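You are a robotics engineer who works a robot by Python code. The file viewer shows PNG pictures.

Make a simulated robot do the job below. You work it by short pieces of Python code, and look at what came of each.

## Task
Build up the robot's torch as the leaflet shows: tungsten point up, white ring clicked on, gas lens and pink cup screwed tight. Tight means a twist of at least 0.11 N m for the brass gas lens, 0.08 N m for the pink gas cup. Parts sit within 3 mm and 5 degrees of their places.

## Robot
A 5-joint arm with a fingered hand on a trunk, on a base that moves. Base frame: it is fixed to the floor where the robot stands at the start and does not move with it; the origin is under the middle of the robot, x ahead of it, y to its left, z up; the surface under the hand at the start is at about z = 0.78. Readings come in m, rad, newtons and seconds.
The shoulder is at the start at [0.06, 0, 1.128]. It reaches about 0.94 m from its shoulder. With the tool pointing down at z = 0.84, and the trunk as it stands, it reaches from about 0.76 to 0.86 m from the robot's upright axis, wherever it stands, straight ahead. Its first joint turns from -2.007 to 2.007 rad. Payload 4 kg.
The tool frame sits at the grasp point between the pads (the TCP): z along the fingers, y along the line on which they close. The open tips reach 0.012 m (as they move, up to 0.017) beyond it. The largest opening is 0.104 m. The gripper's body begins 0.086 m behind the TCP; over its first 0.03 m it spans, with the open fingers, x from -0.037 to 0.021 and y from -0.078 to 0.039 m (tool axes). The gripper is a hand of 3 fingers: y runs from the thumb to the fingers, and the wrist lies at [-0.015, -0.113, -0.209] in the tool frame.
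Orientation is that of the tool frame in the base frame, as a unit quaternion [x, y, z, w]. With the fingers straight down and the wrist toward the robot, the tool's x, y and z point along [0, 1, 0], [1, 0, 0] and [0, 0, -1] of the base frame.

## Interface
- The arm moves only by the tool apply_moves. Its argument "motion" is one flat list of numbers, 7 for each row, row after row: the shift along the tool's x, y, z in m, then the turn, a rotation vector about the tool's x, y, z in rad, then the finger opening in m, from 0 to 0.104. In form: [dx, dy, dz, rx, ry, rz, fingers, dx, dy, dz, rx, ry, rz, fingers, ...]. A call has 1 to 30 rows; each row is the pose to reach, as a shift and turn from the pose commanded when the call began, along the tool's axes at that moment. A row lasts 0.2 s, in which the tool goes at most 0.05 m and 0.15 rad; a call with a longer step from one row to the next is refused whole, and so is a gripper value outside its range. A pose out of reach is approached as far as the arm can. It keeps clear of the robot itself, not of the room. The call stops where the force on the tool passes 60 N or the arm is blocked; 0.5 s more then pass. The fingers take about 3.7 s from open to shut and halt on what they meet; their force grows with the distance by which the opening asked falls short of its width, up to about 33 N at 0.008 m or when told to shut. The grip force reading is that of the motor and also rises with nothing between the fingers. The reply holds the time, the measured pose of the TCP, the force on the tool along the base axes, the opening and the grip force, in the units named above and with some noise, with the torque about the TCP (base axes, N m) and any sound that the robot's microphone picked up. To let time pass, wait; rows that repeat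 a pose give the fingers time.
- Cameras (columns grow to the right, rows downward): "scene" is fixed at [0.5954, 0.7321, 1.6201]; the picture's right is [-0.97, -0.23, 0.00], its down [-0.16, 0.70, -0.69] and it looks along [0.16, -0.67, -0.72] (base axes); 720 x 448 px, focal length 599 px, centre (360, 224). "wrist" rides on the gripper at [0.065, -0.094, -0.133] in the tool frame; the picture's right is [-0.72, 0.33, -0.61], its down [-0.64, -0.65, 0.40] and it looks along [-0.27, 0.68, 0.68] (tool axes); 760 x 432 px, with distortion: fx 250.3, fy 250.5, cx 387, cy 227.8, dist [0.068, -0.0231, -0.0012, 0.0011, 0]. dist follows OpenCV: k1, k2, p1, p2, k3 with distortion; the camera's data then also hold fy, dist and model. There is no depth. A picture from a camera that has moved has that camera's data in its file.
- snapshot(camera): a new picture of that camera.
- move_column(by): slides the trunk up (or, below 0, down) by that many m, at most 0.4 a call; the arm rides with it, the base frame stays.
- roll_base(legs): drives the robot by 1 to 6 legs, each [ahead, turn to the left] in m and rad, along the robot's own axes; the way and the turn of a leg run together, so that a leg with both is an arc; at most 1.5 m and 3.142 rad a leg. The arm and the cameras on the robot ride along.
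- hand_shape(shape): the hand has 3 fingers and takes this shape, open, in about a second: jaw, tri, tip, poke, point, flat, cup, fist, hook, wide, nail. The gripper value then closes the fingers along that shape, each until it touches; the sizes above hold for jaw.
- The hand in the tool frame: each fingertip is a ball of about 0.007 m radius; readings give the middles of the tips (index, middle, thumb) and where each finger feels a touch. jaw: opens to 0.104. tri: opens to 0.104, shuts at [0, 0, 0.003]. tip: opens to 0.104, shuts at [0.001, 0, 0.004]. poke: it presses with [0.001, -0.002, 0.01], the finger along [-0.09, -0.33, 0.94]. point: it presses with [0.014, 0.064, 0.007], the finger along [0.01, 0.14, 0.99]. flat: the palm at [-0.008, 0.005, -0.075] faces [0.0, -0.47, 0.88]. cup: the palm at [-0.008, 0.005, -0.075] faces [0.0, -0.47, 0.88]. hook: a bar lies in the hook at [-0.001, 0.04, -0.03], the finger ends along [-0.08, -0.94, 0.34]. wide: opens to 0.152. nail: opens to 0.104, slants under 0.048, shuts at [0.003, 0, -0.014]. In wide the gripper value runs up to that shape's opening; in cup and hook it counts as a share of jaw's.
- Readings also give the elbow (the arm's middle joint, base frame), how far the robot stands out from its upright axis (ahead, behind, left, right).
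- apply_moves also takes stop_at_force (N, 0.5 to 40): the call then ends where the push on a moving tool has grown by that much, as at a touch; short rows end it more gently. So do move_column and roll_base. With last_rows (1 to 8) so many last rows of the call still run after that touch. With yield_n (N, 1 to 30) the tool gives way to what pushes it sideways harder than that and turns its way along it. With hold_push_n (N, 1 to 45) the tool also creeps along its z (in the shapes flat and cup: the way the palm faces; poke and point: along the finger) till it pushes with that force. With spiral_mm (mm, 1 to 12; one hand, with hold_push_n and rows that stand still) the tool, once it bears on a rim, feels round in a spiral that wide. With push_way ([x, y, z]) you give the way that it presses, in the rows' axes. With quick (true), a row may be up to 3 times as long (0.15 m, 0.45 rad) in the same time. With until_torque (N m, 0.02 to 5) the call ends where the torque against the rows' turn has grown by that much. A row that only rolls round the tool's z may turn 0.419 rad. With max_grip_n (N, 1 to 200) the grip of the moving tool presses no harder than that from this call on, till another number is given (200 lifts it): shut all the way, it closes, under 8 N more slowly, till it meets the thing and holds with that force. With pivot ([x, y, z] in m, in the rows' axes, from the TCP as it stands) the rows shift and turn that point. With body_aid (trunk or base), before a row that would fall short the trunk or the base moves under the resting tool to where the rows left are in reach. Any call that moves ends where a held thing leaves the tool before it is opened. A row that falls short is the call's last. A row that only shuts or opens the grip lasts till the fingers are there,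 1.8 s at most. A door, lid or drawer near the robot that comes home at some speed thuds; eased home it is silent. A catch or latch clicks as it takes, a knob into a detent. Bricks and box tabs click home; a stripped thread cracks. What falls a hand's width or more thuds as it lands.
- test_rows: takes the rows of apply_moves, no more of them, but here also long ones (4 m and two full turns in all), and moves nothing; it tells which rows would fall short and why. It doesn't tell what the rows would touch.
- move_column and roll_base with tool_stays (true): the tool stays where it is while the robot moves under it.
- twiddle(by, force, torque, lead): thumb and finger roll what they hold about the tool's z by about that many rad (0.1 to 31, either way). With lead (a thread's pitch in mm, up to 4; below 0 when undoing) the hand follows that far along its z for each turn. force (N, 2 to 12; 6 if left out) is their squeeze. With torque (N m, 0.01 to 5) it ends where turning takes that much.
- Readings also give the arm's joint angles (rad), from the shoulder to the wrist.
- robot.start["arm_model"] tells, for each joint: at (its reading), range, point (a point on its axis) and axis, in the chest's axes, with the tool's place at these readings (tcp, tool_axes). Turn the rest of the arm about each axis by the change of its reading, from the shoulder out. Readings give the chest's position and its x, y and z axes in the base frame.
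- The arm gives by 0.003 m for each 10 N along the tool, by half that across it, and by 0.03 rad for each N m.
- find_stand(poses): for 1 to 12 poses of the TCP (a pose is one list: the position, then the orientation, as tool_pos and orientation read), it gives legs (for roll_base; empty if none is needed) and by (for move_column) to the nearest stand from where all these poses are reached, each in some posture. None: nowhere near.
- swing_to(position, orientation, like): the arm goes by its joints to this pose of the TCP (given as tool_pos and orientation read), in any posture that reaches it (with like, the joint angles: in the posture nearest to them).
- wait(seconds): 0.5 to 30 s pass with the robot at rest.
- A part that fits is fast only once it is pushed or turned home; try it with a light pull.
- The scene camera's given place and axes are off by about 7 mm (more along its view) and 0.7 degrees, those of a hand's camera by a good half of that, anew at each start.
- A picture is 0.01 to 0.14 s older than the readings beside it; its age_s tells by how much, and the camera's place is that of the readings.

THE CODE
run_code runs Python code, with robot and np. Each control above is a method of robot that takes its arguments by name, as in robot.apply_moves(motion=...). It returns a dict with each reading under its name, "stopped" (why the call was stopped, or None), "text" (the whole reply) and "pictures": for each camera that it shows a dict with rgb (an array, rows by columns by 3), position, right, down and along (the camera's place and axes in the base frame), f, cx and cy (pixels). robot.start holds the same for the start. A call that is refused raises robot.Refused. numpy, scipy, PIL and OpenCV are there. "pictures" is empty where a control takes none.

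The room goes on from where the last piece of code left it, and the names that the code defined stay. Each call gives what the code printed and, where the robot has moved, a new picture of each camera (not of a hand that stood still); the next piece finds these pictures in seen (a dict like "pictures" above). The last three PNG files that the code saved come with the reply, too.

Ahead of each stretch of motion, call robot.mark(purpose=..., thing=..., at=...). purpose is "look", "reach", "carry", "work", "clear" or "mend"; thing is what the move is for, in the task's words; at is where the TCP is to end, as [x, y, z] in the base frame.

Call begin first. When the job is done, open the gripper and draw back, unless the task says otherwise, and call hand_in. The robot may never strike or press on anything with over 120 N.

Request:
begin()

```text
The code runs in /workdir/runs/start0.
time_s: 0.0
tool_pos: [0.5647, 0.0065, 1.0192]
orientation: [0.709, 0.706, -0.003, 0.003]
wrist_force: [-1.1, -0.6, -0.1]
ft_torque: [0.02, 0.01, -0.01]
finger_gap: 0.1039
grip_force: 0.0
shape: jaw
fingertips: [[0.0057, 0.0583, 0.0028], [-0.0113, 0.0597, 0.0041], [0.0003, -0.0583, 0.0019]]
joint angles: [0.016, 0.223, 0.0, 2.124, 0.0, 0.148, -0.014]
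elbow: [0.1724, -0.0048, 1.4519]
trunk travel left (down, up): [-0.641, 0.349]
robot x, y, heading: [0.0021, -0.005, -0.0]
stands out: [0.64, 0.286, 0.326, 0.326]
chest position: [0.0009, 0.0001, 1.1276]
chest axes: [[1.0, 0.0, 0.0], [0.0, 1.0, -0.0001], [0.0, 0.0001, 1.0]]
at 0 s; pictures: scene, wrist
```

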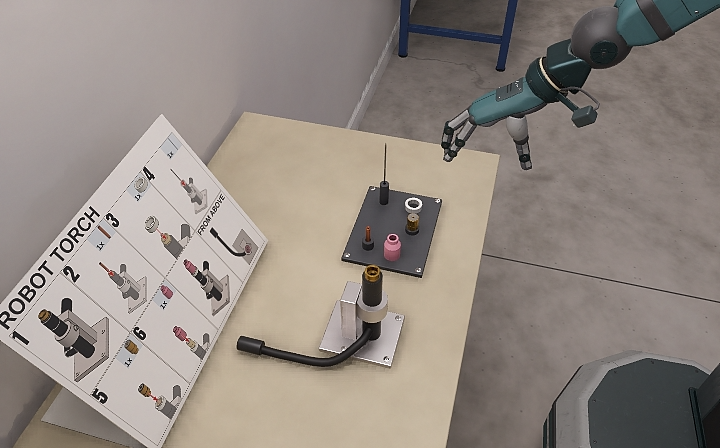

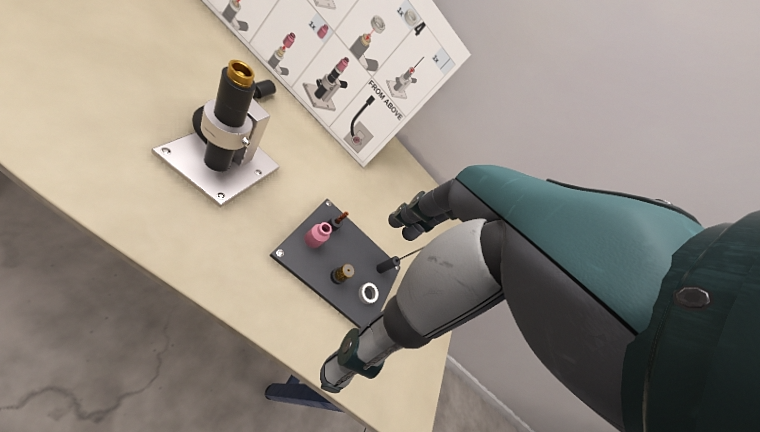

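```python
from PIL import Image
import cv2
s=robot.start
print({k:(v if k not in('pictures',) else None) for k,v in s.items()})
for c,p in s['pictures'].items():
    print(c,{k:v for k,v in p.items() if k!='rgb'})
def crop(p,box,scale,name):
    im=Image.fromarray(p['rgb'] if isinstance(p,dict) else p).crop(box)
    im=im.resize((int(im.width*scale),int(im.height*scale)),Image.LANCZOS); im.save(name)
crop(s['pictures']['scene'],(0,100,280,448),4,'leaf.png')
crop(s['pictures']['scene'],(310,130,460,380),5,'parts.png')
crop(s['pictures']['wrist'],(180,0,480,180),4,'leafw.png')
```

```text
{'stopped': None, 'text': 'time_s: 0.0\ntool_pos: [0.5647, 0.0065, 1.0192]\norientation: [0.709, 0.706, -0.003, 0.003]\nwrist_force: [-1.1, -0.6, -0.1]\nft_torque: [0.02, 0.01, -0.01]\nfinger_gap: 0.1039\ngrip_force: 0.0\nshape: jaw\nfingertips: [[0.0057, 0.0583, 0.0028], [-0.0113, 0.0597, 0.0041], [0.0003, -0.0583, 0.0019]]\njoint angles: [0.016, 0.223, 0.0, 2.124, 0.0, 0.148, -0.014]\nelbow: [0.1724, -0.0048, 1.4519]\ntrunk travel left (down, up): [-0.641, 0.349]\nrobot x, y, heading: [0.0021, -0.005, -0.0]\nstands out: [0.64, 0.286, 0.326, 0.326]\nchest position: [0.0009, 0.0001, 1.1276]\nchest axes: [[1.0, 0.0, 0.0], [0.0, 1.0, -0.0001], [0.0, 0.0001, 1.0]]', 'time_s': 0.0, 'tool_pos': [0.5647, 0.0065, 1.0192], 'orientation': [0.709, 0.706, -0.003, 0.003], 'wrist_force': [-1.1, -0.6, -0.1], 'ft_torque': [0.02, 0.01, -0.01], 'finger_gap': 0.1039, 'grip_force': 0.0, 'shape': 'jaw', 'fingertips': [[0.0057, 0.0583, 0.0028], [-0.0113, 0.0597, 0.0041], [0.0003, -0.0583, 0.0019]], 'joint angles': [0.016, 0.223, 0.0, 2.124, 0.0, 0.148, -0.014], 'elbow': [0.1724, -0.0048, 1.4519], 'trunk travel left (down, up)': [-0.641, 0.349], 'robot x, y, heading': [0.0021, -0.005, -0.0], 'stands out': [0.64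, 0.286, 0.326, 0.326], 'chest position': [0.0009, 0.0001, 1.1276], 'chest axes': [[1.0, 0.0, 0.0], [0.0, 1.0, -0.0001], [0.0, 0.0001, 1.0]], 'pictures': None, 'arm_model': {'at': [0.01606, 0.22375, 0.0, 2.12372, 0.0, 0.14835, -0.01309], 'range': [[-1.95477, 1.95477], [-0.31416, 2.70526], [0.0, 0.0], [0.03491, 2.56563], [0.0, 0.0], [-2.00713, 2.00713], [-3.00197, 3.00197]], 'point': [[0.06, -0.0001, -0.0999], [0.06, -0.0001, 0.0001], [0.0826, -0.0005, 0.0993], [0.1717, -0.0019, 0.3227], [0.2788, -0.0036, 0.2698], [0.4508, -0.0064, 0.1007], [0.4929, -0.007, 0.0448]], 'axis': [[0.0, 0.0001, -1.0], [0.016, 0.9999, 0.0001], [0.0, 0.0, 0.0], [0.016, 0.9999, 0.0001], [0.0, 0.0, 0.0], [0.016, 0.9999, 0.0001], [0.6017, -0.0096, -0.7987]], 'slides': [False, False, False, False, False, False, False], 'tcp': [0.5643, 0.0065, -0.1086], 'tool_axes': [[0.0055, 1.0, -0.0078], [1.0, -0.0055, -0.0001], [-0.0001, -0.0078, -1.0]]}}
scene {'position': array([0.5954, 0.7321, 1.6201]), 'right': array([-0.9742, -0.2255,  0.    ]), 'down': array([-0.1632,  0.705 , -0.6902]), 'along': array([ 0.1556, -0.6724, -0.7237]), 'f': 598.6, 'cx': 360.0, 'cy': 224.0, 'age_s': 0.026}
wrist {'position': array([0.4707, 0.0731, 1.1537]), 'right': array([ 0.3225, -0.7153,  0.6199]), 'down': array([-0.6565, -0.6408, -0.3978]), 'along': array([ 0.6819, -0.2788, -0.6763]), 'f': 250.3, 'cx': 387.0, 'cy': 227.8, 'fy': 250.5, 'dist': array([ 0.068 , -0.0231, -0.0012,  0.0011,  0.    ]), 'model': 'radial', 'age_s': 0.052}
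at 0 s; pictures: leaf.png, parts.png, leafw.png
```

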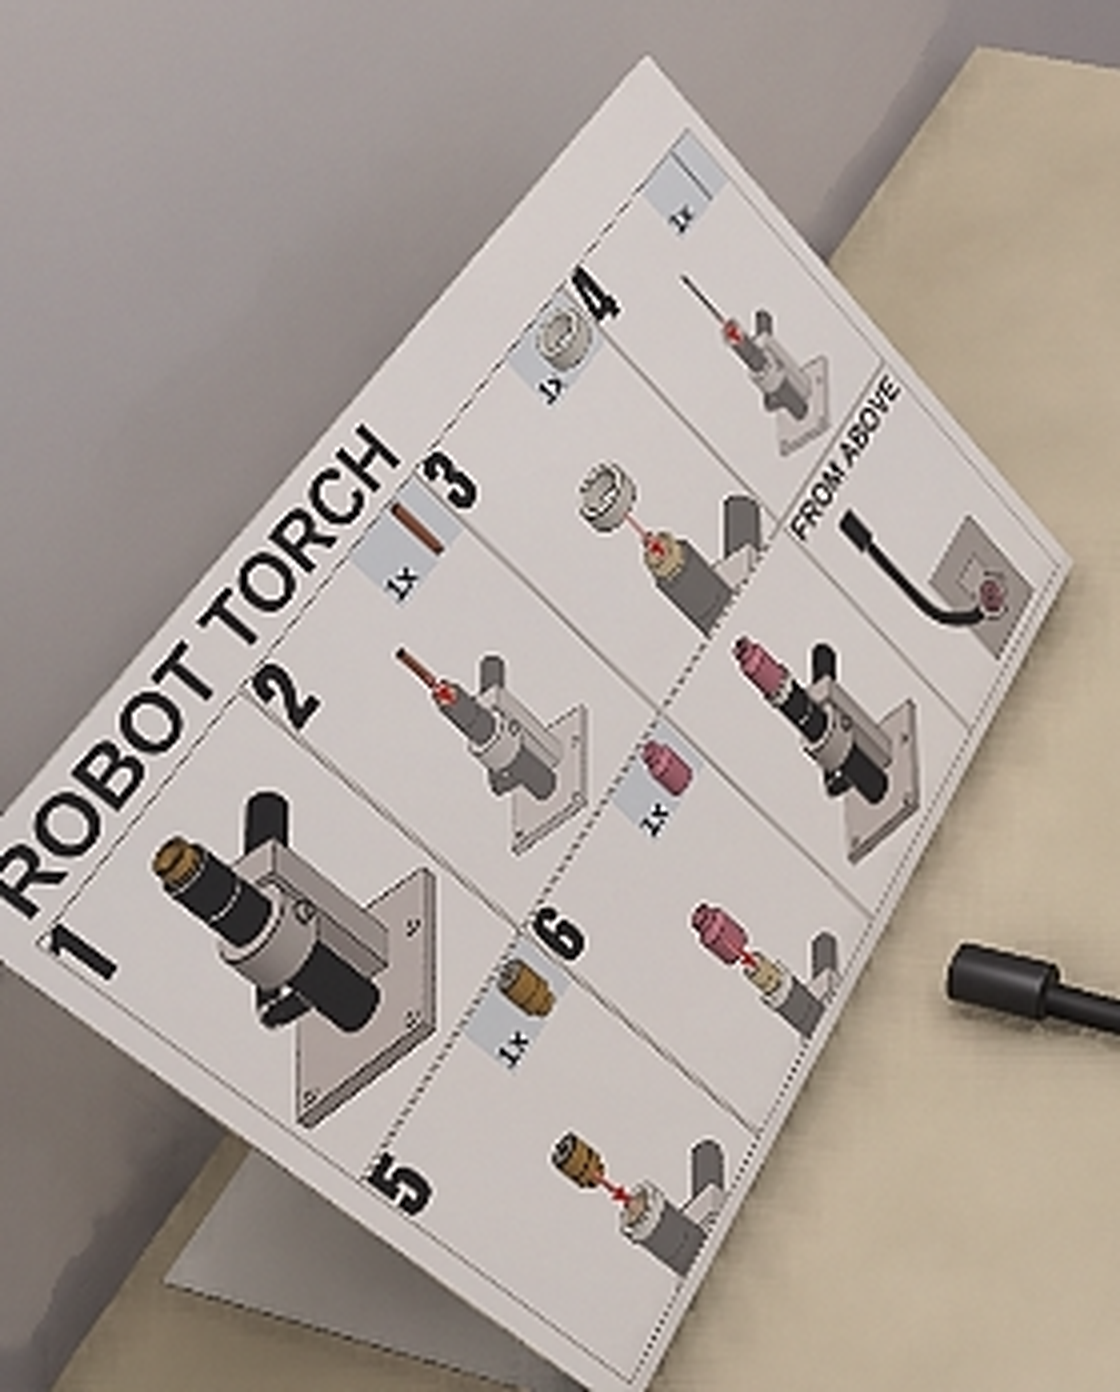

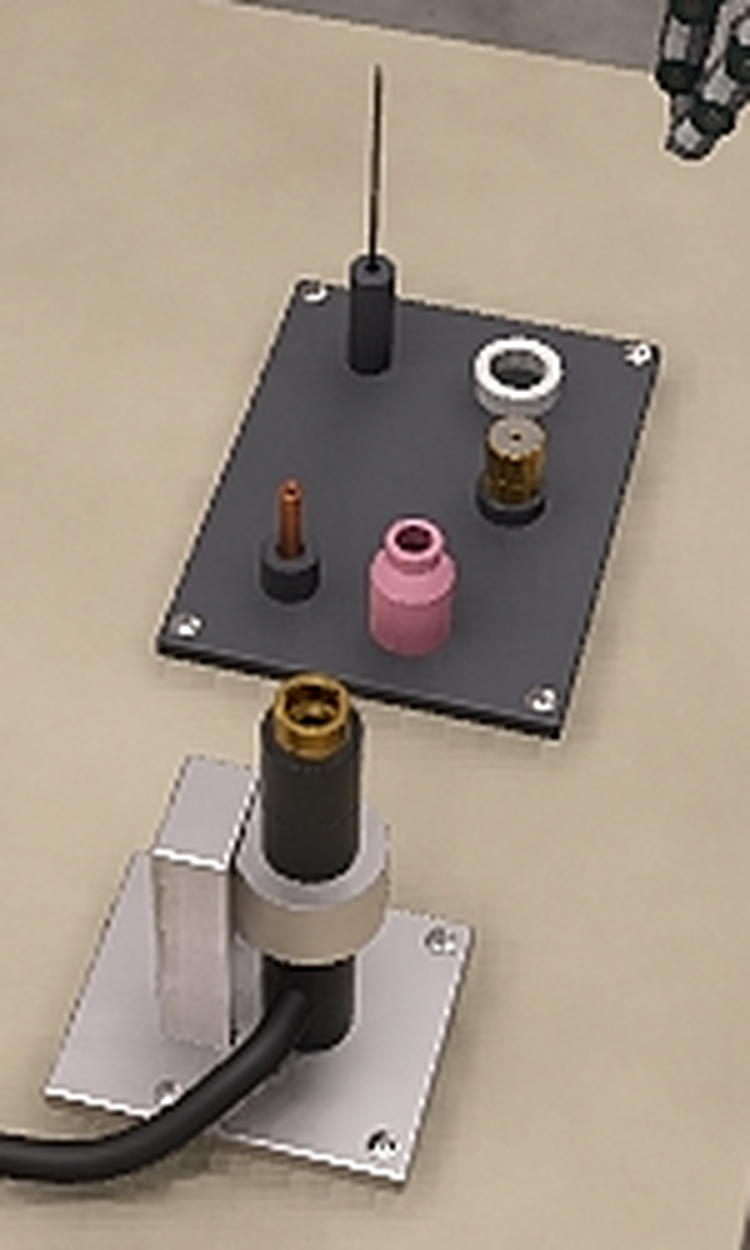

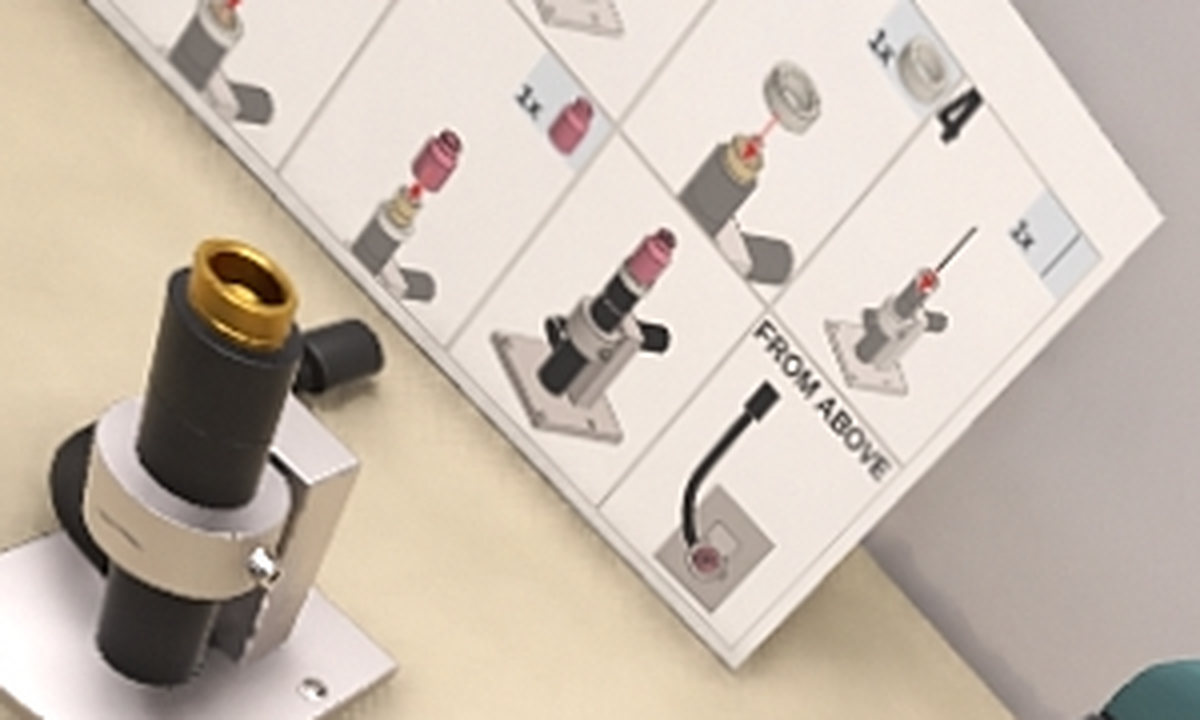

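```python
def avg(cam,n=8):
    ps=[robot.snapshot(camera=cam) for _ in range(n)]
    p=dict(ps[-1]['pictures'][cam])
    p['rgb']=np.clip(np.mean([q['pictures'][cam]['rgb'].astype(float) for q in ps],0)+.5,0,255).astype(np.uint8)
    for k in('position','right','down','along'):
        p[k]=np.mean([q['pictures'][cam][k] for q in ps],0)
    return p,ps[-1]
S0,r=avg('scene',10); W0,r=avg('wrist',10)
print(r['text'])
src=np.float32([[161.5,114],[268,241],[157,455],[-10,335]])
dst=np.float32([[1600,0],[1600,1100],[0,1100],[0,0]])
H=cv2.getPerspectiveTransform(src,dst)
Image.fromarray(cv2.warpPerspective(S0['rgb'],H,(1600,1100),flags=cv2.INTER_CUBIC)).save('leaf.png')
crop(S0,(350,135,440,290),8,'parts.png')
crop(W0,(260,180,440,340),7,'partsw.png')
```

```text
taken
at 0 s; pictures: leaf.png, parts.png, partsw.png
```

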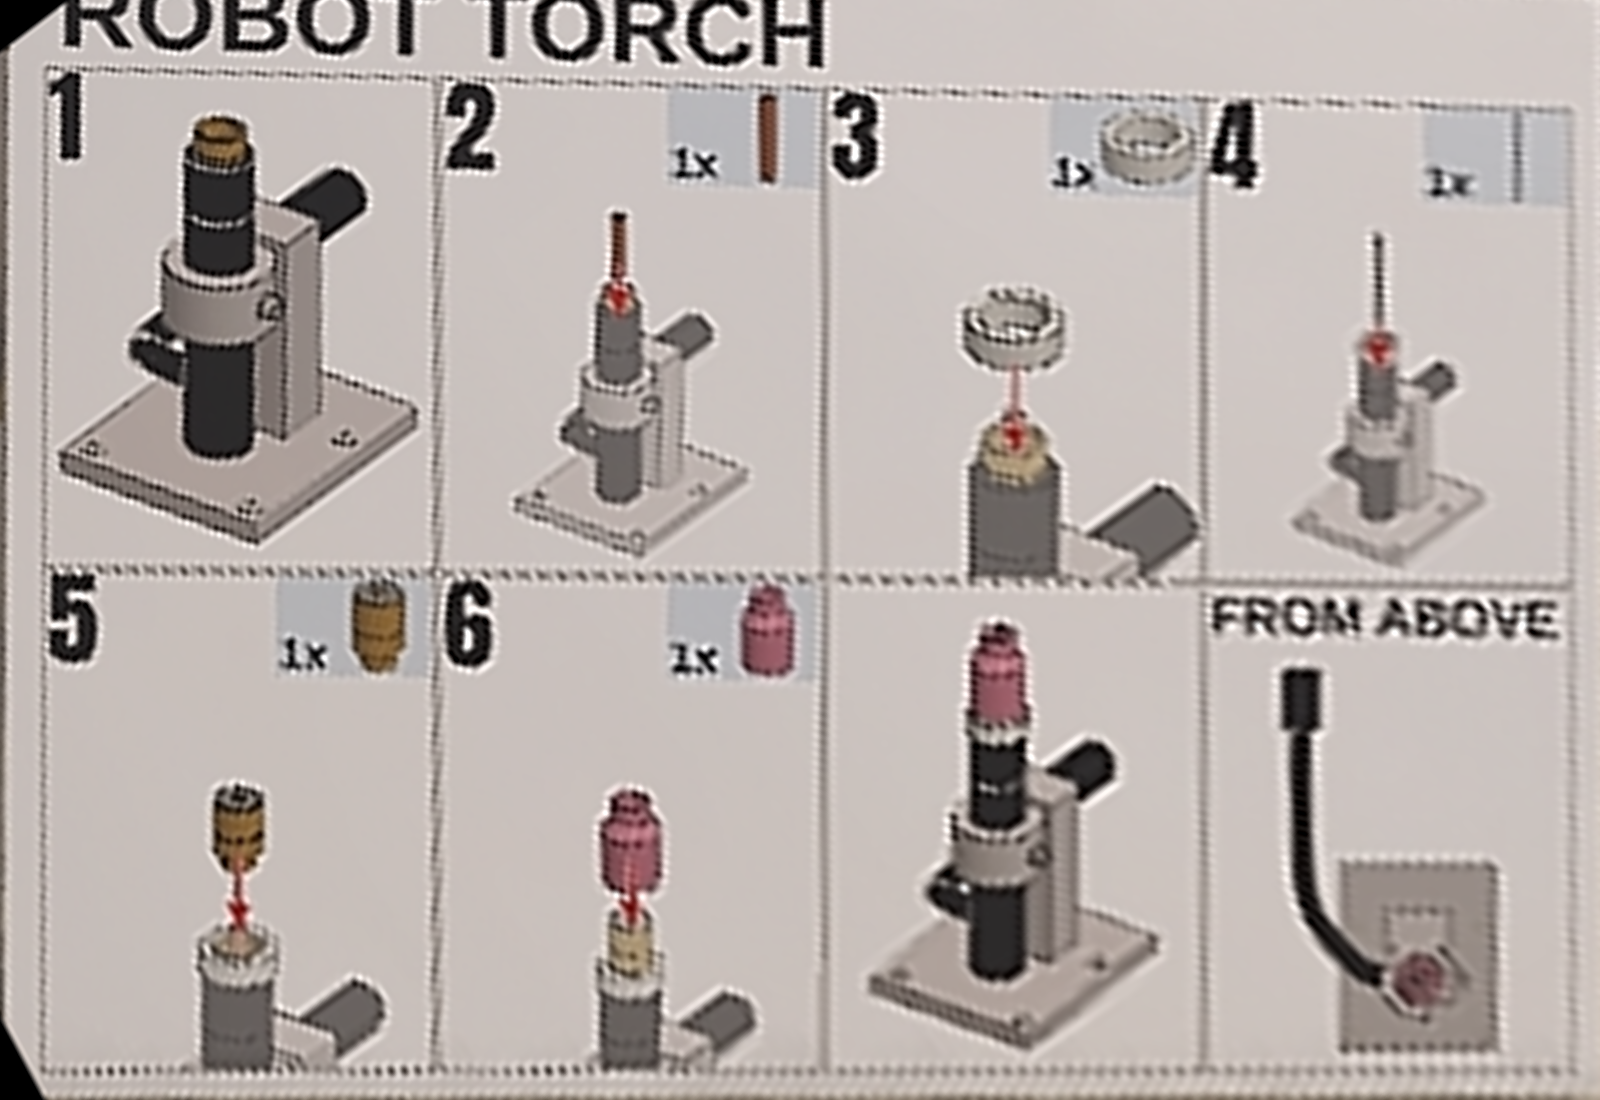

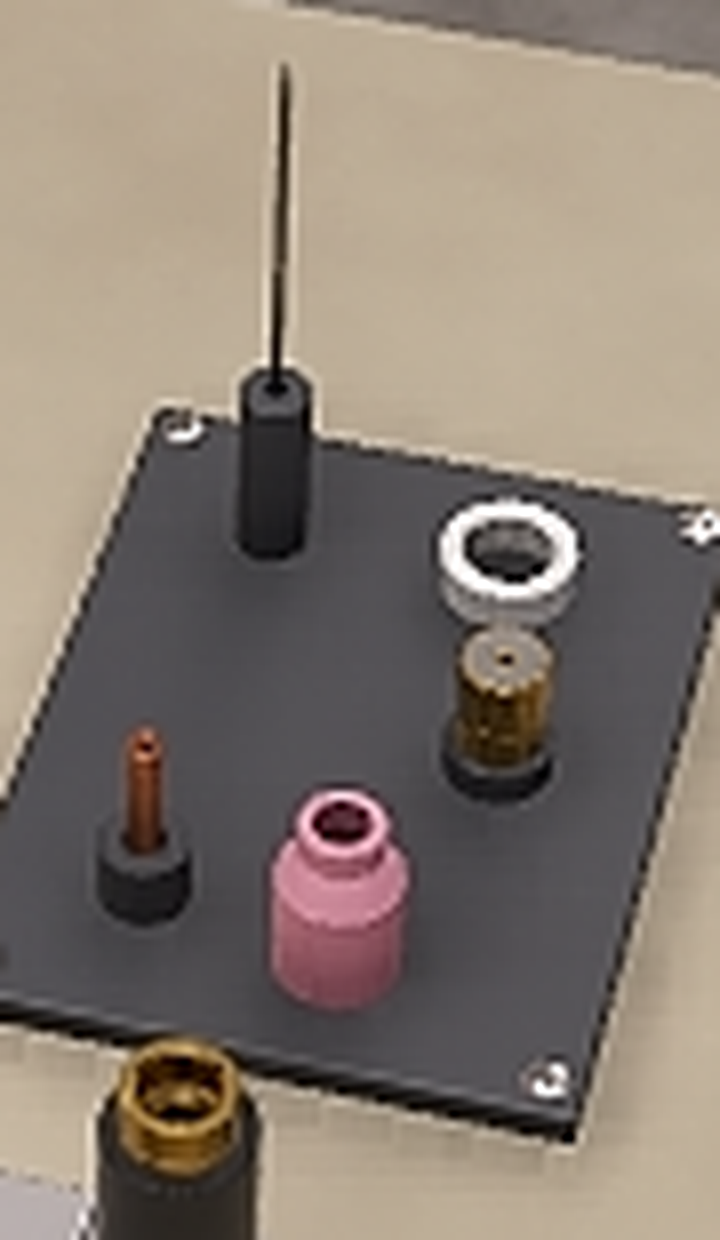

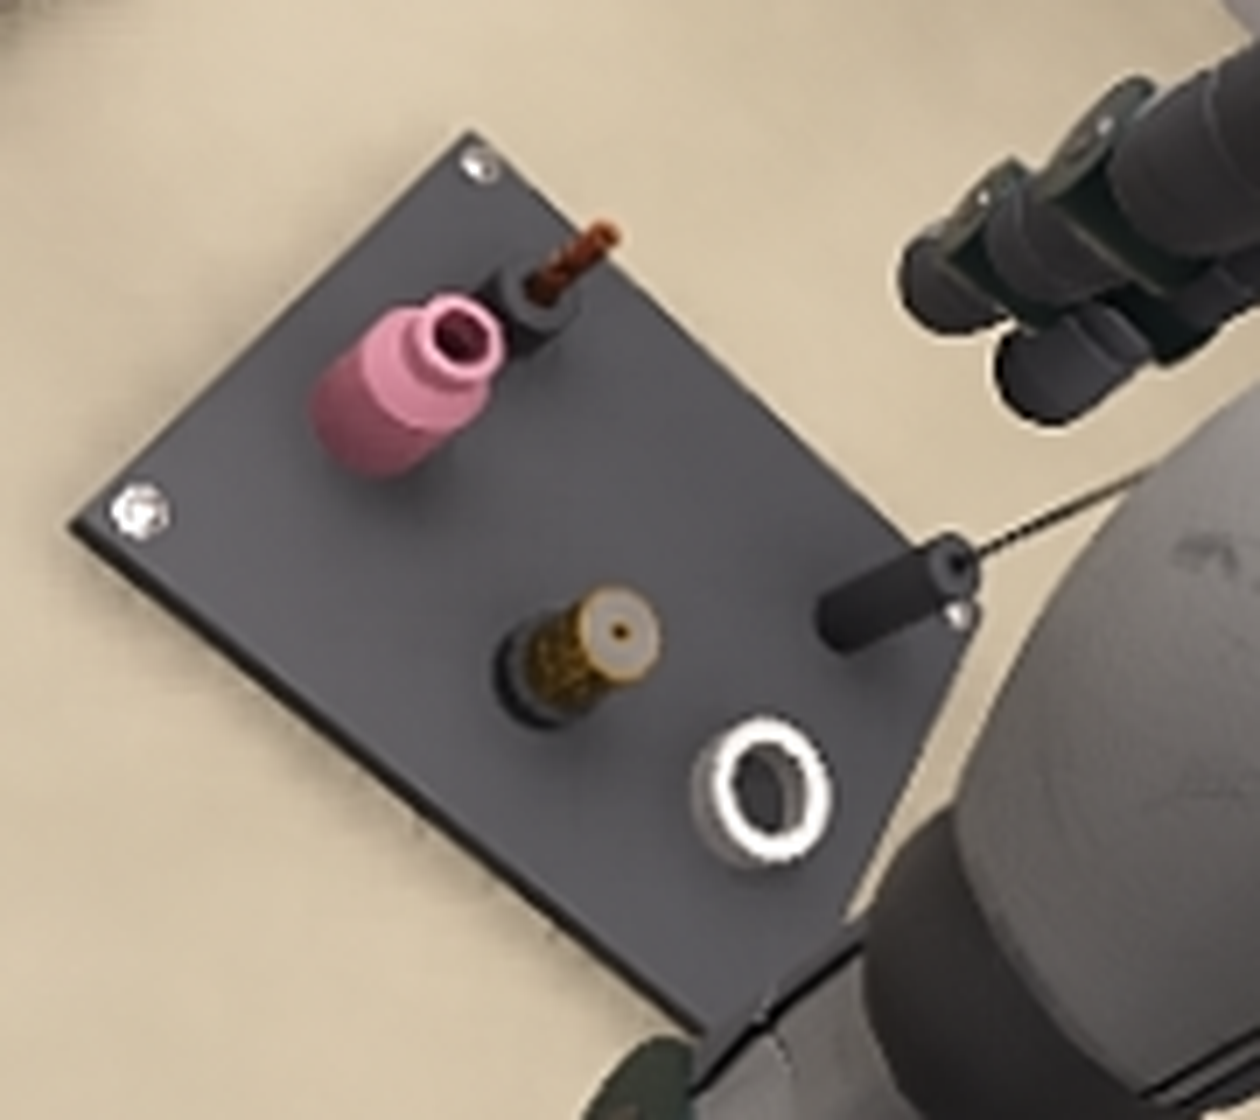

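```python
from scipy.spatial.transform import Rotation as Rot
def K(p): return np.array([[p['f'],0,p['cx']],[0,p.get('fy',p['f']),p['cy']],[0,0,1.]])
def Rc(p):
    M=np.array([p['right'],p['down'],p['along']]).T
    u,_,vt=np.linalg.svd(M); return u@vt
def ray(p,uv):
    d=np.array(p.get('dist',np.zeros(5)),float)
    xy=cv2.undistortPoints(np.array([[uv]],float),K(p),d)[0,0]
    v=Rc(p)@np.array([xy[0],xy[1],1.]); return np.array(p['position']),v/np.linalg.norm(v)
def proj(p,X):
    X=np.atleast_2d(np.array(X,float)); c=(X-p['position'])@Rc(p)
    return cv2.projectPoints(c,np.zeros(3),np.zeros(3),K(p),np.array(p.get('dist',np.zeros(5)),float))[0][:,0]
def tri(obs):
    A=np.zeros((3,3));b=np.zeros(3)
    rs=[ray(p,uv) for p,uv in obs]
    for o,v in rs:
        M=np.eye(3)-np.outer(v,v);A+=M;b+=M@o
    X=np.linalg.solve(A,b)
    return X,[np.linalg.norm(np.cross(X-o,v)) for o,v in rs]
def onz(p,uv,z):
    o,v=ray(p,uv); return o+v*(z-o[2])/v[2]
np.set_printoptions(precision=4,suppress=True,linewidth=160)
pts={'collet':((368.25,227.75),(346.6,213.6)),'cup':((392.9,237.75),(325.6,228.1)),'lens':((413.1,217.4),(348.6,270.1)),
'ring':((413.6,203.6),(370,292.9)),'whold':((384.5,183.5),(396.4,260.7)),'screw1':((418.4,269.9),(279.9,252.9)),
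'screw2':((347.4,255.0),(328.6,203.3)),'screw3':((372.8,188.4),(396.7,267.5)),'torch':((372.5,271),(241.2,70.5))}
for k,(a,b) in pts.items(): print(k,*tri([(S0,a),(W0,b)]))
o,v=ray(S0,(385.6,143)); X=tri([(S0,pts['whold'][0]),(W0,pts['whold'][1])])[0]
print('w top',o+v*(X[1]-o[1])/v[1])
for d in ([0.07,0.08,-0.19],[-0.03,0.0,-0.22],[0.22,0.05,-0.08]):
    print(robot.test_rows(motion=d+[0,0,0,0.05])['text'])
```

```text
collet [0.7445 0.0203 0.8462] [np.float64(0.001447246393892343), np.float64(0.0014472463938922926)]
cup [0.6971 0.033  0.8449] [np.float64(0.0018232067927557486), np.float64(0.001823206792755545)]
lens [ 0.6718 -0.0341  0.8341] [np.float64(0.0021660777415730566), np.float64(0.0021660777415731733)]
ring [ 0.6794 -0.0958  0.8082] [np.float64(0.002688936780122431), np.float64(0.002688936780122521)]
whold [ 0.7392 -0.0997  0.8451] [np.float64(0.0024066917964777296), np.float64(0.0024066917964775084)]
screw1 [0.6449 0.0582 0.8016] [np.float64(0.0014055262963837442), np.float64(0.0014055262963839441)]
screw2 [0.7763 0.05   0.7985] [np.float64(0.000691419959542114), np.float64(0.0006914199595421189)]
screw3 [ 0.7685 -0.1332  0.7959] [np.float64(0.002362347384789937), np.float64(0.0023623473847898925)]
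torch [0.699  0.2021 0.9557] [np.float64(0.0012839299432981773), np.float64(0.001283929943298206)]
w top [ 0.741  -0.0997  0.9458]
would fall short: row 1 (row 1: the arm can't take that pose from this posture; short by 0.131 m and 0.035 rad; no clear posture reaches the last pose from here; with body_aid the robot looks for a place from which the rows are in reach)
fingertips at the last pose, as now bent (base frame): [[0.703, 0.083, 1.206], [0.704, 0.066, 1.205], [0.586, 0.078, 1.207]]
would fall short: row 1 (row 1: the arm can't take that pose from this posture; short by 0.022 m and 0.035 rad; no clear posture reaches the last pose from here; it does with the tool turned by [0.0, 0.524, 0.0] rad about the base axes; with body_aid the robot looks for a place from which the rows are in reach)
fingertips at the last pose, as now bent (base frame): [[0.622, -0.016, 1.237], [0.623, -0.033, 1.236], [0.505, -0.021, 1.238]]
would fall short: row 1 (row 1: the arm can't take that pose from this posture; short by 0.217 m and 0.017 rad; no clear posture reaches the last pose from here; it does with the tool turned by [0.192, 0.192, 0.0] rad about the base axes; with body_aid the robot looks for a place from which the rows are in reach)
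fingertips at the last pose, as now bent (base frame): [[0.674, 0.233, 1.095], [0.674, 0.216, 1.094], [0.557, 0.227, 1.096]]
at 0 s; pictures: scene, wrist
```

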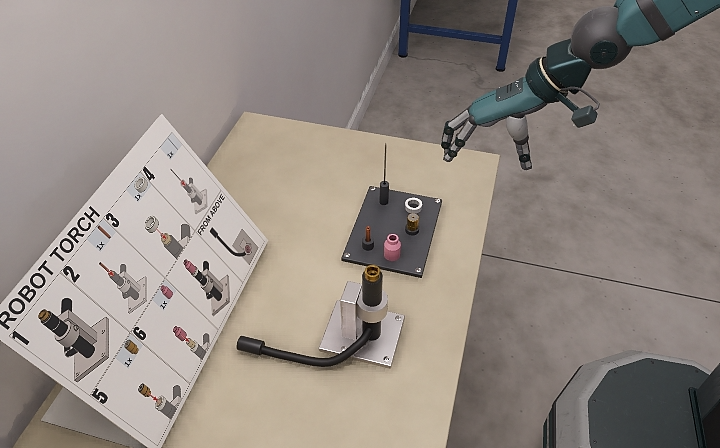

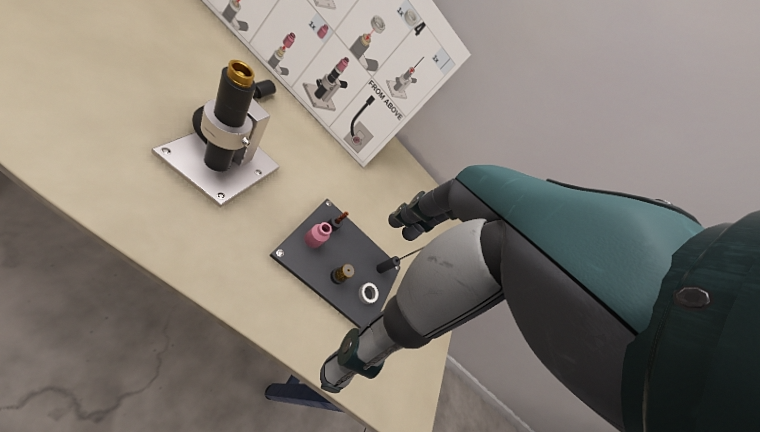

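```python
from scipy.optimize import least_squares
AM=robot.start['arm_model']
def fk(q,chest=np.array([0,0,1.1276])):
    R=np.eye(3);t=np.zeros(3)
    for i in range(7):
        a=np.array(AM['axis'][i])
        if np.linalg.norm(a)<.5: continue
        Ri=Rot.from_rotvec(a/np.linalg.norm(a)*(q[i]-AM['at'][i])).as_matrix();p=np.array(AM['point'][i])
        t=t+R@(p-Ri@p);R=R@Ri
    T=np.array(AM['tool_axes']).T
    return R@np.array(AM['tcp'])+t+chest,R@T
def ik(P,zdir=(0,0,-1),chest=np.array([0,0,1.1276])):
    idx=[0,1,3,5,6]
    def full(x):
        q=np.zeros(7);q[idx]=x;return q
    def f(x):
        p,R=fk(full(x),chest);return np.r_[p-P,0.3*(R[:,2]-np.array(zdir))]
    s=least_squares(f,np.array(AM['at'])[idx])
    p,R=fk(full(s.x),chest)
    u,_,vt=np.linalg.svd(R)
    return full(s.x),u@vt,np.linalg.norm(s.fun)
cur_p=np.array(robot.start['tool_pos']);cur_R=Rot.from_quat(robot.start['orientation']).as_matrix()
def row(P,R,g,p0=None,R0=None):
    p0=cur_p if p0 is None else p0; R0=cur_R if R0 is None else R0
    return list(R0.T@(np.array(P)-p0))+list(Rot.from_matrix(R0.T@R).as_rotvec())+[g]
for P in ([0.7445,0.02,0.838],[0.679,-0.096,0.803],[0.672,-0.034,0.825],[0.697,0.033,0.83],[0.74,-0.1,0.93],[0.74,-0.1,1.0],[0.699,0.202,0.95],[0.699,0.202,1.12],[0.699,0.202,1.05]):
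    q,R,e=ik(np.array(P))
    print(P,q,e,np.degrees(np.arctan2(R[1,1],R[0,1])))
    print('   ',robot.test_rows(motion=row(P,R,0.05))['text'])
```

```text
[0.7445, 0.02, 0.838] [-0.0072  0.988   0.      1.4111  0.      0.0967 -0.0001] 9.127361152083692e-06 0.4232231720618657
    every row is in reach
fingertips at the last pose, as now bent (base frame): [[0.802, 0.026, 0.835], [0.803, 0.009, 0.834], [0.685, 0.02, 0.836]]
[0.679, -0.096, 0.803] [ 0.1779  0.9452  0.      1.6513  0.     -0.1007 -0.0001] 9.127361152083687e-06 -10.184025748335847
    every row is in reach
fingertips at the last pose, as now bent (base frame): [[0.737, -0.1, 0.8], [0.735, -0.117, 0.799], [0.62, -0.086, 0.801]]
[0.672, -0.034, 0.825] [ 0.0801  0.8697  0.      1.7264  0.     -0.1003 -0.0001] 9.12736325715971e-06 -4.577981087049734
    every row is in reach
fingertips at the last pose, as now bent (base frame): [[0.73, -0.033, 0.822], [0.729, -0.05, 0.821], [0.613, -0.029, 0.823]]
[0.697, 0.033, 0.83] [-0.0281  0.9047  0.      1.6247  0.     -0.0336 -0.0001] 9.12737715999519e-06 1.6224550913490736
    every row is in reach
fingertips at the last pose, as now bent (base frame): [[0.754, 0.041, 0.827], [0.756, 0.024, 0.826], [0.638, 0.031, 0.828]]
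[0.74, -0.1, 0.93] [ 0.168   0.82    0.      1.4264  0.      0.2494 -0.0001] 9.127365928910216e-06 -9.61111115574252
    every row is in reach
fingertips at the last pose, as now bent (base frame): [[0.798, -0.104, 0.927], [0.796, -0.121, 0.926], [0.681, -0.09, 0.928]]
[0.74, -0.1, 1.0] [ 0.1679  0.7137  0.      1.3977  0.      0.3843 -0.0001] 9.127361200276146e-06 -9.610535721597174
    every row is in reach
fingertips at the last pose, as now bent (base frame): [[0.798, -0.104, 0.997], [0.796, -0.121, 0.996], [0.681, -0.09, 0.998]]
[0.699, 0.202, 0.95] [-0.2837  0.7423  0.      1.5063  0.      0.2472 -0.0001] 9.127369496382685e-06 16.265183425406807
    every row is in reach
fingertips at the last pose, as now bent (base frame): [[0.753, 0.224, 0.947], [0.759, 0.208, 0.946], [0.642, 0.185, 0.948]]
[0.699, 0.202, 1.12] [-0.2837  0.5415  0.      1.3319  0.      0.6224 -0.0001] 9.127361152216908e-06 16.26657947343507
    every row is in reach
fingertips at the last pose, as now bent (base frame): [[0.753, 0.224, 1.117], [0.759, 0.208, 1.116], [0.642, 0.185, 1.118]]
[0.699, 0.202, 1.05] [-0.2837  0.6032  0.      1.436   0.      0.4567 -0.0001] 9.127362628150112e-06 16.26600462480916
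    every row is in reach
fingertips at the last pose, as now bent (base frame): [[0.753, 0.224, 1.047], [0.759, 0.208, 1.046], [0.642, 0.185, 1.048]]
at 0 s; pictures: scene, wrist
```

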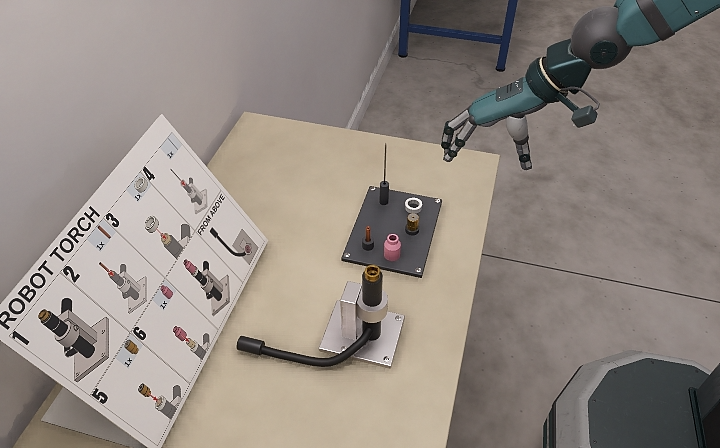

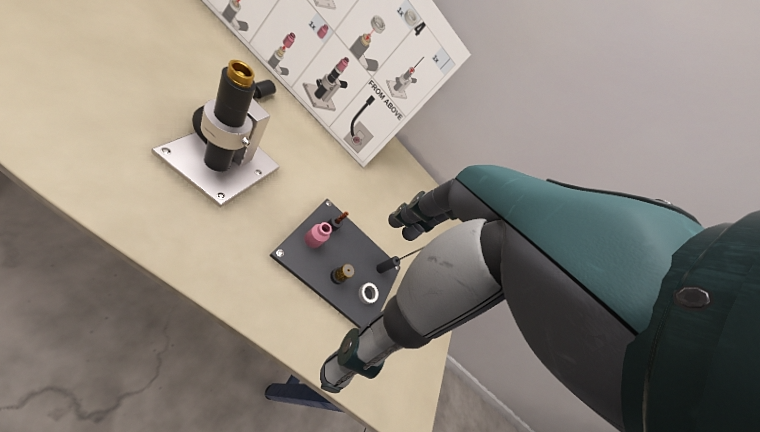

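```python
cmd_p=cur_p.copy(); cmd_R=cur_R.copy()
def upR(P,zdir=(0,0,-1)):
    return ik(np.array(P,float),zdir)[1]
last=None
def show(r):
    global last; last=r
    R=Rot.from_quat(r['orientation']).as_matrix()
    t=[l for l in r['text'].split('\n') if not l.startswith(('elbow','trunk','robot x','stands','chest axes','orientation'))]
    print(' | '.join(t)); print('   z axis',R[:,2],'yaw',round(np.degrees(np.arctan2(R[1,1],R[0,1])),2),'cmd',cmd_p,'stopped',r['stopped'])
def path(way,step):
    # smooth path through way points, eased at both ends
    W=np.array([cmd_p]+[np.array(w,float) for w in way])
    if len(W)>2:
        Q=[W[0]]
        for i in range(1,len(W)-1):
            a,b,c=W[i-1],W[i],W[i+1];rr=min(0.03,0.45*np.linalg.norm(a-b),0.45*np.linalg.norm(c-b))
            p0=b+(a-b)/np.linalg.norm(a-b)*rr;p1=b+(c-b)/np.linalg.norm(c-b)*rr
            Q+=[(1-t)**2*p0+2*t*(1-t)*b+t*t*p1 for t in np.linspace(0,1,9)]
        W=np.array(Q+[W[-1]])
    s=np.r_[0,np.cumsum(np.linalg.norm(np.diff(W,axis=0),axis=1))]
    n=int(min(30,max(1,np.ceil(s[-1]/step*1.25))))
    t=np.arange(1,n+1)/n; u=(0.5*t+0.5*(3*t*t-2*t**3))*s[-1]
    return np.array([np.interp(u,s,W[:,k]) for k in range(3)]).T
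def go(way,g,step=0.03,zdir=(0,0,-1),**kw):
    global cmd_p,cmd_R
    if np.ndim(way)==1: way=[way]
    Ps=path(way,step);rows=[]
    for P in Ps:
        R=upR(P,zdir);rows+=row(P,R,g,cmd_p,cmd_R)
    r=robot.apply_moves(motion=[float(x) for x in rows],**kw)
    if r['stopped'] or 'hold_push_n' in kw:
        cmd_p=np.array(r['tool_pos']);cmd_R=upR(cmd_p,zdir)
    else: cmd_p=Ps[-1].copy();cmd_R=R
    show(r);return r
V={'0':(S0,W0,robot.start)}
def look(name,n=6):
    S,_=avg('scene',n);W,r=avg('wrist',n);V[name]=(S,W,last);return S,W
robot.mark(purpose='reach',thing='copper collet',at=[0.7445,0.02,0.845])
r=robot.hand_shape(shape='tip');show(r)
look('0b')
r=go([0.735,0.02,0.93],0.03)
S,W=look('1')
print([k for k in robot.snapshot(camera='wrist')])
for i in range(4): p=robot.snapshot(camera='wrist')['pictures']['wrist'];print(p['position'],p['along'])
```

```text
time_s: 0.9 | tool_pos: [0.5646, 0.0065, 1.0192] | wrist_force: [-0.4, -0.2, 1.2] | ft_torque: [-0.01, 0.0, 0.01] | finger_gap: 0.1029 | grip_force: 0.1 | shape: tip | fingertips: [[0.0013, 0.0577, 0.0028], [-0.0088, -0.003, -0.0424], [0.0003, -0.0583, 0.0019]] | joint angles: [0.016, 0.223, 0.0, 2.124, 0.0, 0.148, -0.014] | chest position: [0.0009, 0.0001, 1.1276]
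   z axis [-0.     -0.0085 -1.    ] yaw -0.24 cmd [0.5647 0.0065 1.0192] stopped None
time_s: 3.2 | tool_pos: [0.7355, 0.0191, 0.9315] | wrist_force: [0.2, 0.2, 1.0] | ft_torque: [0.02, 0.0, -0.06] | finger_gap: 0.0288 | grip_force: 0.1 | shape: tip | fingertips: [[-0.0001, 0.0218, 0.0038], [-0.0091, -0.0037, -0.0473], [0.0001, -0.023, 0.0024]] | joint angles: [-0.007, 0.789, 0.0, 1.48, 0.0, 0.234, 0.005] | joints allow a turn about the tool's z of: [0.0, 0.0] | chest position: [0.0007, 0.0001, 1.1277]
   z axis [-0.0057  0.0028 -1.    ] yaw 0.16 cmd [0.735 0.02  0.93 ] stopped None
['stopped', 'text', 'taken', 'pictures']
[0.6417 0.085  1.0653] [ 0.6808 -0.2641 -0.6831]
[0.6417 0.085  1.0653] [ 0.6808 -0.2641 -0.6831]
[0.6417 0.085  1.0653] [ 0.6808 -0.2641 -0.6831]
[0.6417 0.085  1.0653] [ 0.6808 -0.2641 -0.6831]
at 3 s; pictures: scene, wrist
```

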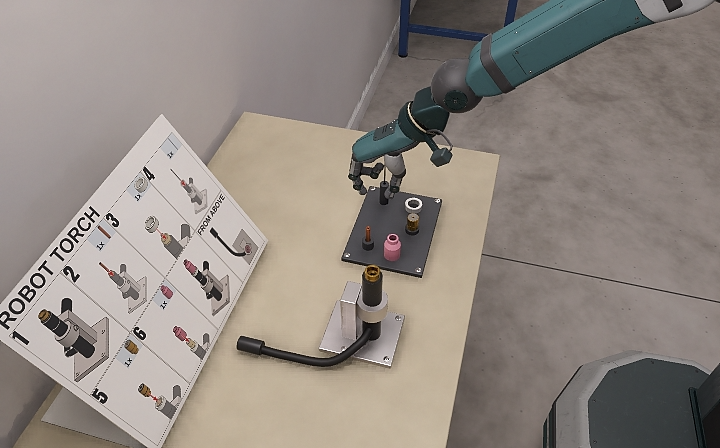

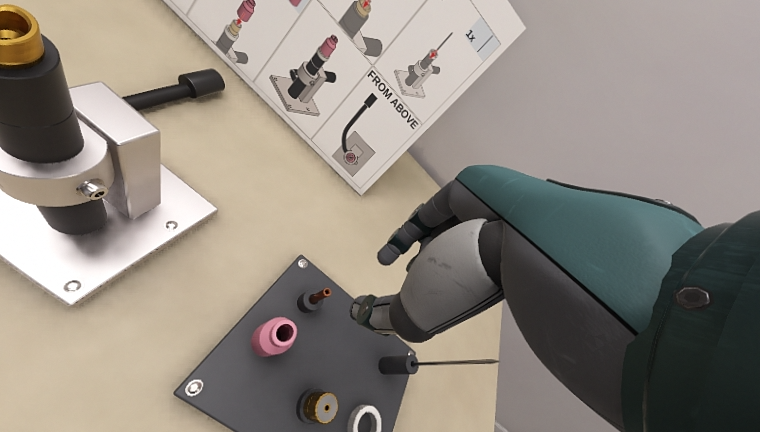

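```python
crop(W,(240,230,420,370),8,'a.png')
crop(W,(280,340,520,432),6,'b.png')
crop(S,(335,140,425,215),12,'c.png')
R=Rot.from_quat(last['orientation']).as_matrix()
tips=np.array(last['tool_pos'])+np.array(last['fingertips'])@R.T
print(proj(W,tips),proj(S,tips))
print(R.T@(W['position']-last['tool_pos']),R.T@Rc(W))
R=Rot.from_quat(robot.start['orientation']).as_matrix()
print(R.T@(W0['position']-robot.start['tool_pos']),R.T@Rc(W0))
```

```text
[[389.5805 257.1705]
 [443.3325 270.7984]
 [368.0728 308.5758]] [[361.8247 193.5553]
 [378.2981 169.2007]
 [388.0161 197.0352]]
[ 0.0665 -0.0944 -0.1331] [[-0.7198 -0.6403 -0.268 ]
 [ 0.326  -0.6527  0.6839]
 [-0.6128  0.405   0.6786]]
[ 0.0651 -0.0943 -0.1351] [[-0.7192 -0.6402 -0.2701]
 [ 0.3255 -0.6538  0.683 ]
 [-0.6139  0.4033  0.6786]]
at 3 s; pictures: a.png, b.png, c.png
```

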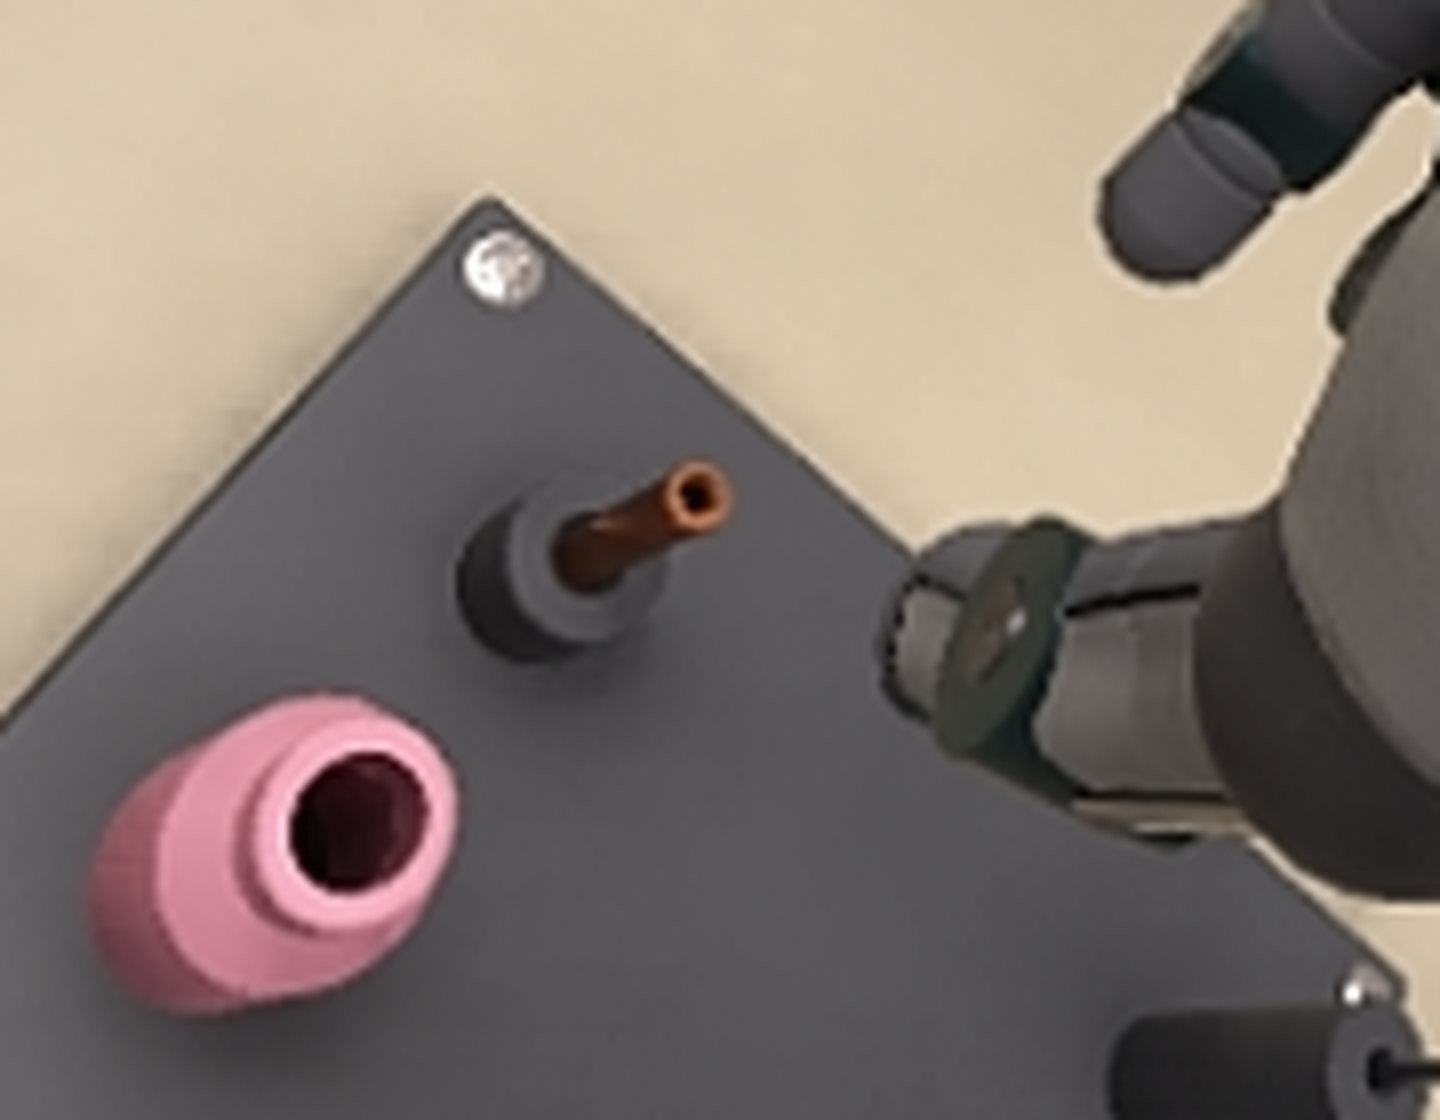

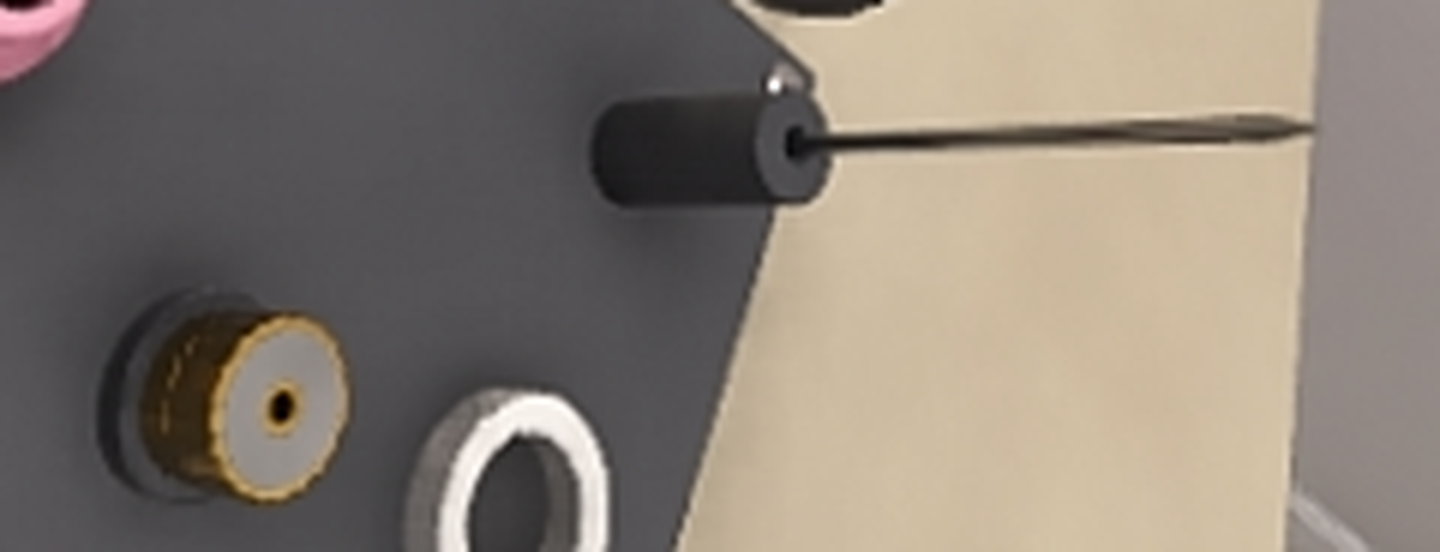

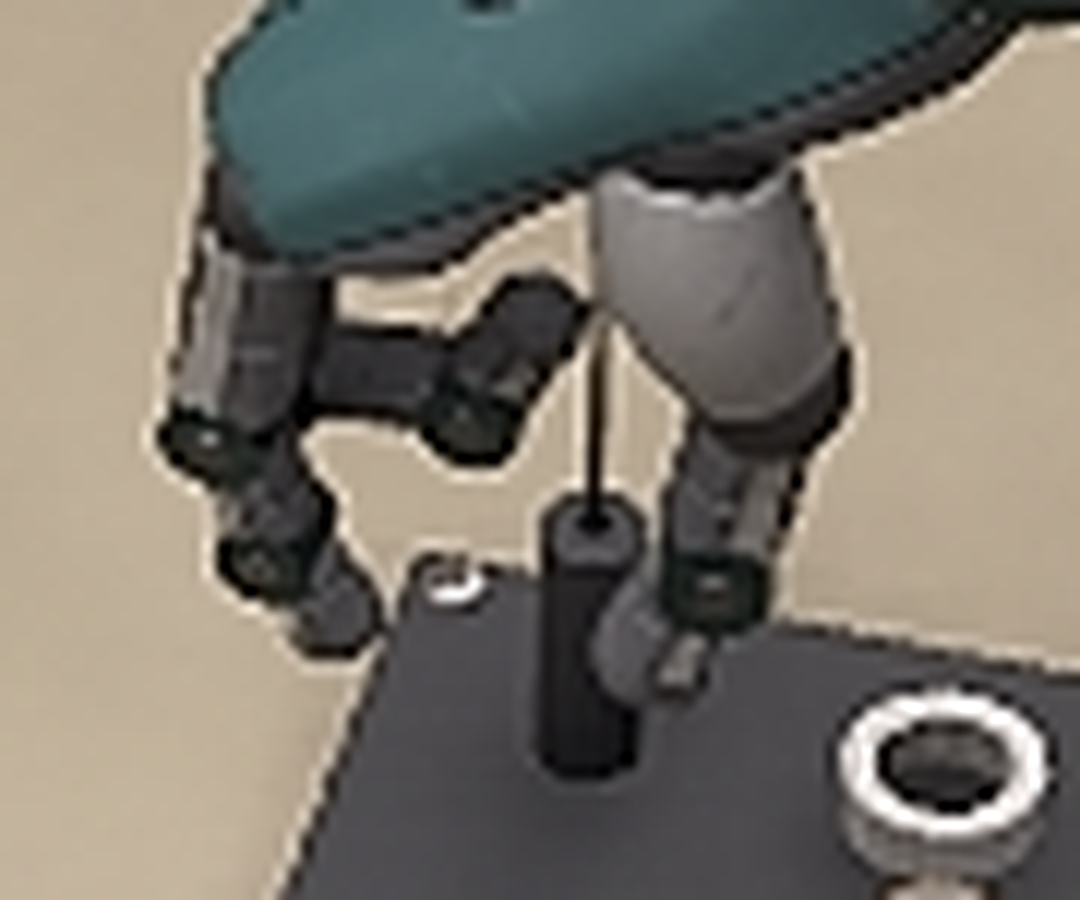

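```python
r=robot.wait(seconds=0.5);show(r)
p=robot.snapshot(camera='wrist')['pictures']['wrist'];print(p['position'],p['along'],W['position'],W['along'])
R=Rot.from_quat(last['orientation']).as_matrix()
print(R.T@(p['position']-last['tool_pos']))
print(fk(r['joint angles'],np.array(r['chest position'])))
print(V['0b'][1]['position'])
```

```text
time_s: 3.7 | tool_pos: [0.7358, 0.0192, 0.9318] | wrist_force: [1.2, 0.1, 0.6] | mean force: [0.0, 0.1, -0.42] | ft_torque: [-0.03, 0.0, 0.04] | finger_gap: 0.0286 | grip_force: 0.0 | shape: tip | fingertips: [[-0.0001, 0.0218, 0.0038], [-0.0091, -0.0037, -0.0473], [0.0001, -0.023, 0.0024]] | joint angles: [-0.007, 0.787, 0.0, 1.482, 0.0, 0.232, 0.005] | chest position: [0.001, 0.0001, 1.1276]
   z axis [-0.0057  0.0028 -1.    ] yaw 0.16 cmd [0.735 0.02  0.93 ] stopped None
[0.6418 0.085  1.0655] [ 0.6818 -0.264  -0.6822] [0.6417 0.085  1.0653] [ 0.6808 -0.2641 -0.6831]
[ 0.0664 -0.0946 -0.133 ]
(array([0.7357, 0.0201, 0.9317]), array([[-0.0031,  1.    , -0.0052],
       [ 1.    ,  0.0031,  0.003 ],
       [ 0.0031, -0.0052, -1.    ]]))
[0.4707 0.0731 1.1537]
at 4 s; pictures: scene, wrist
```

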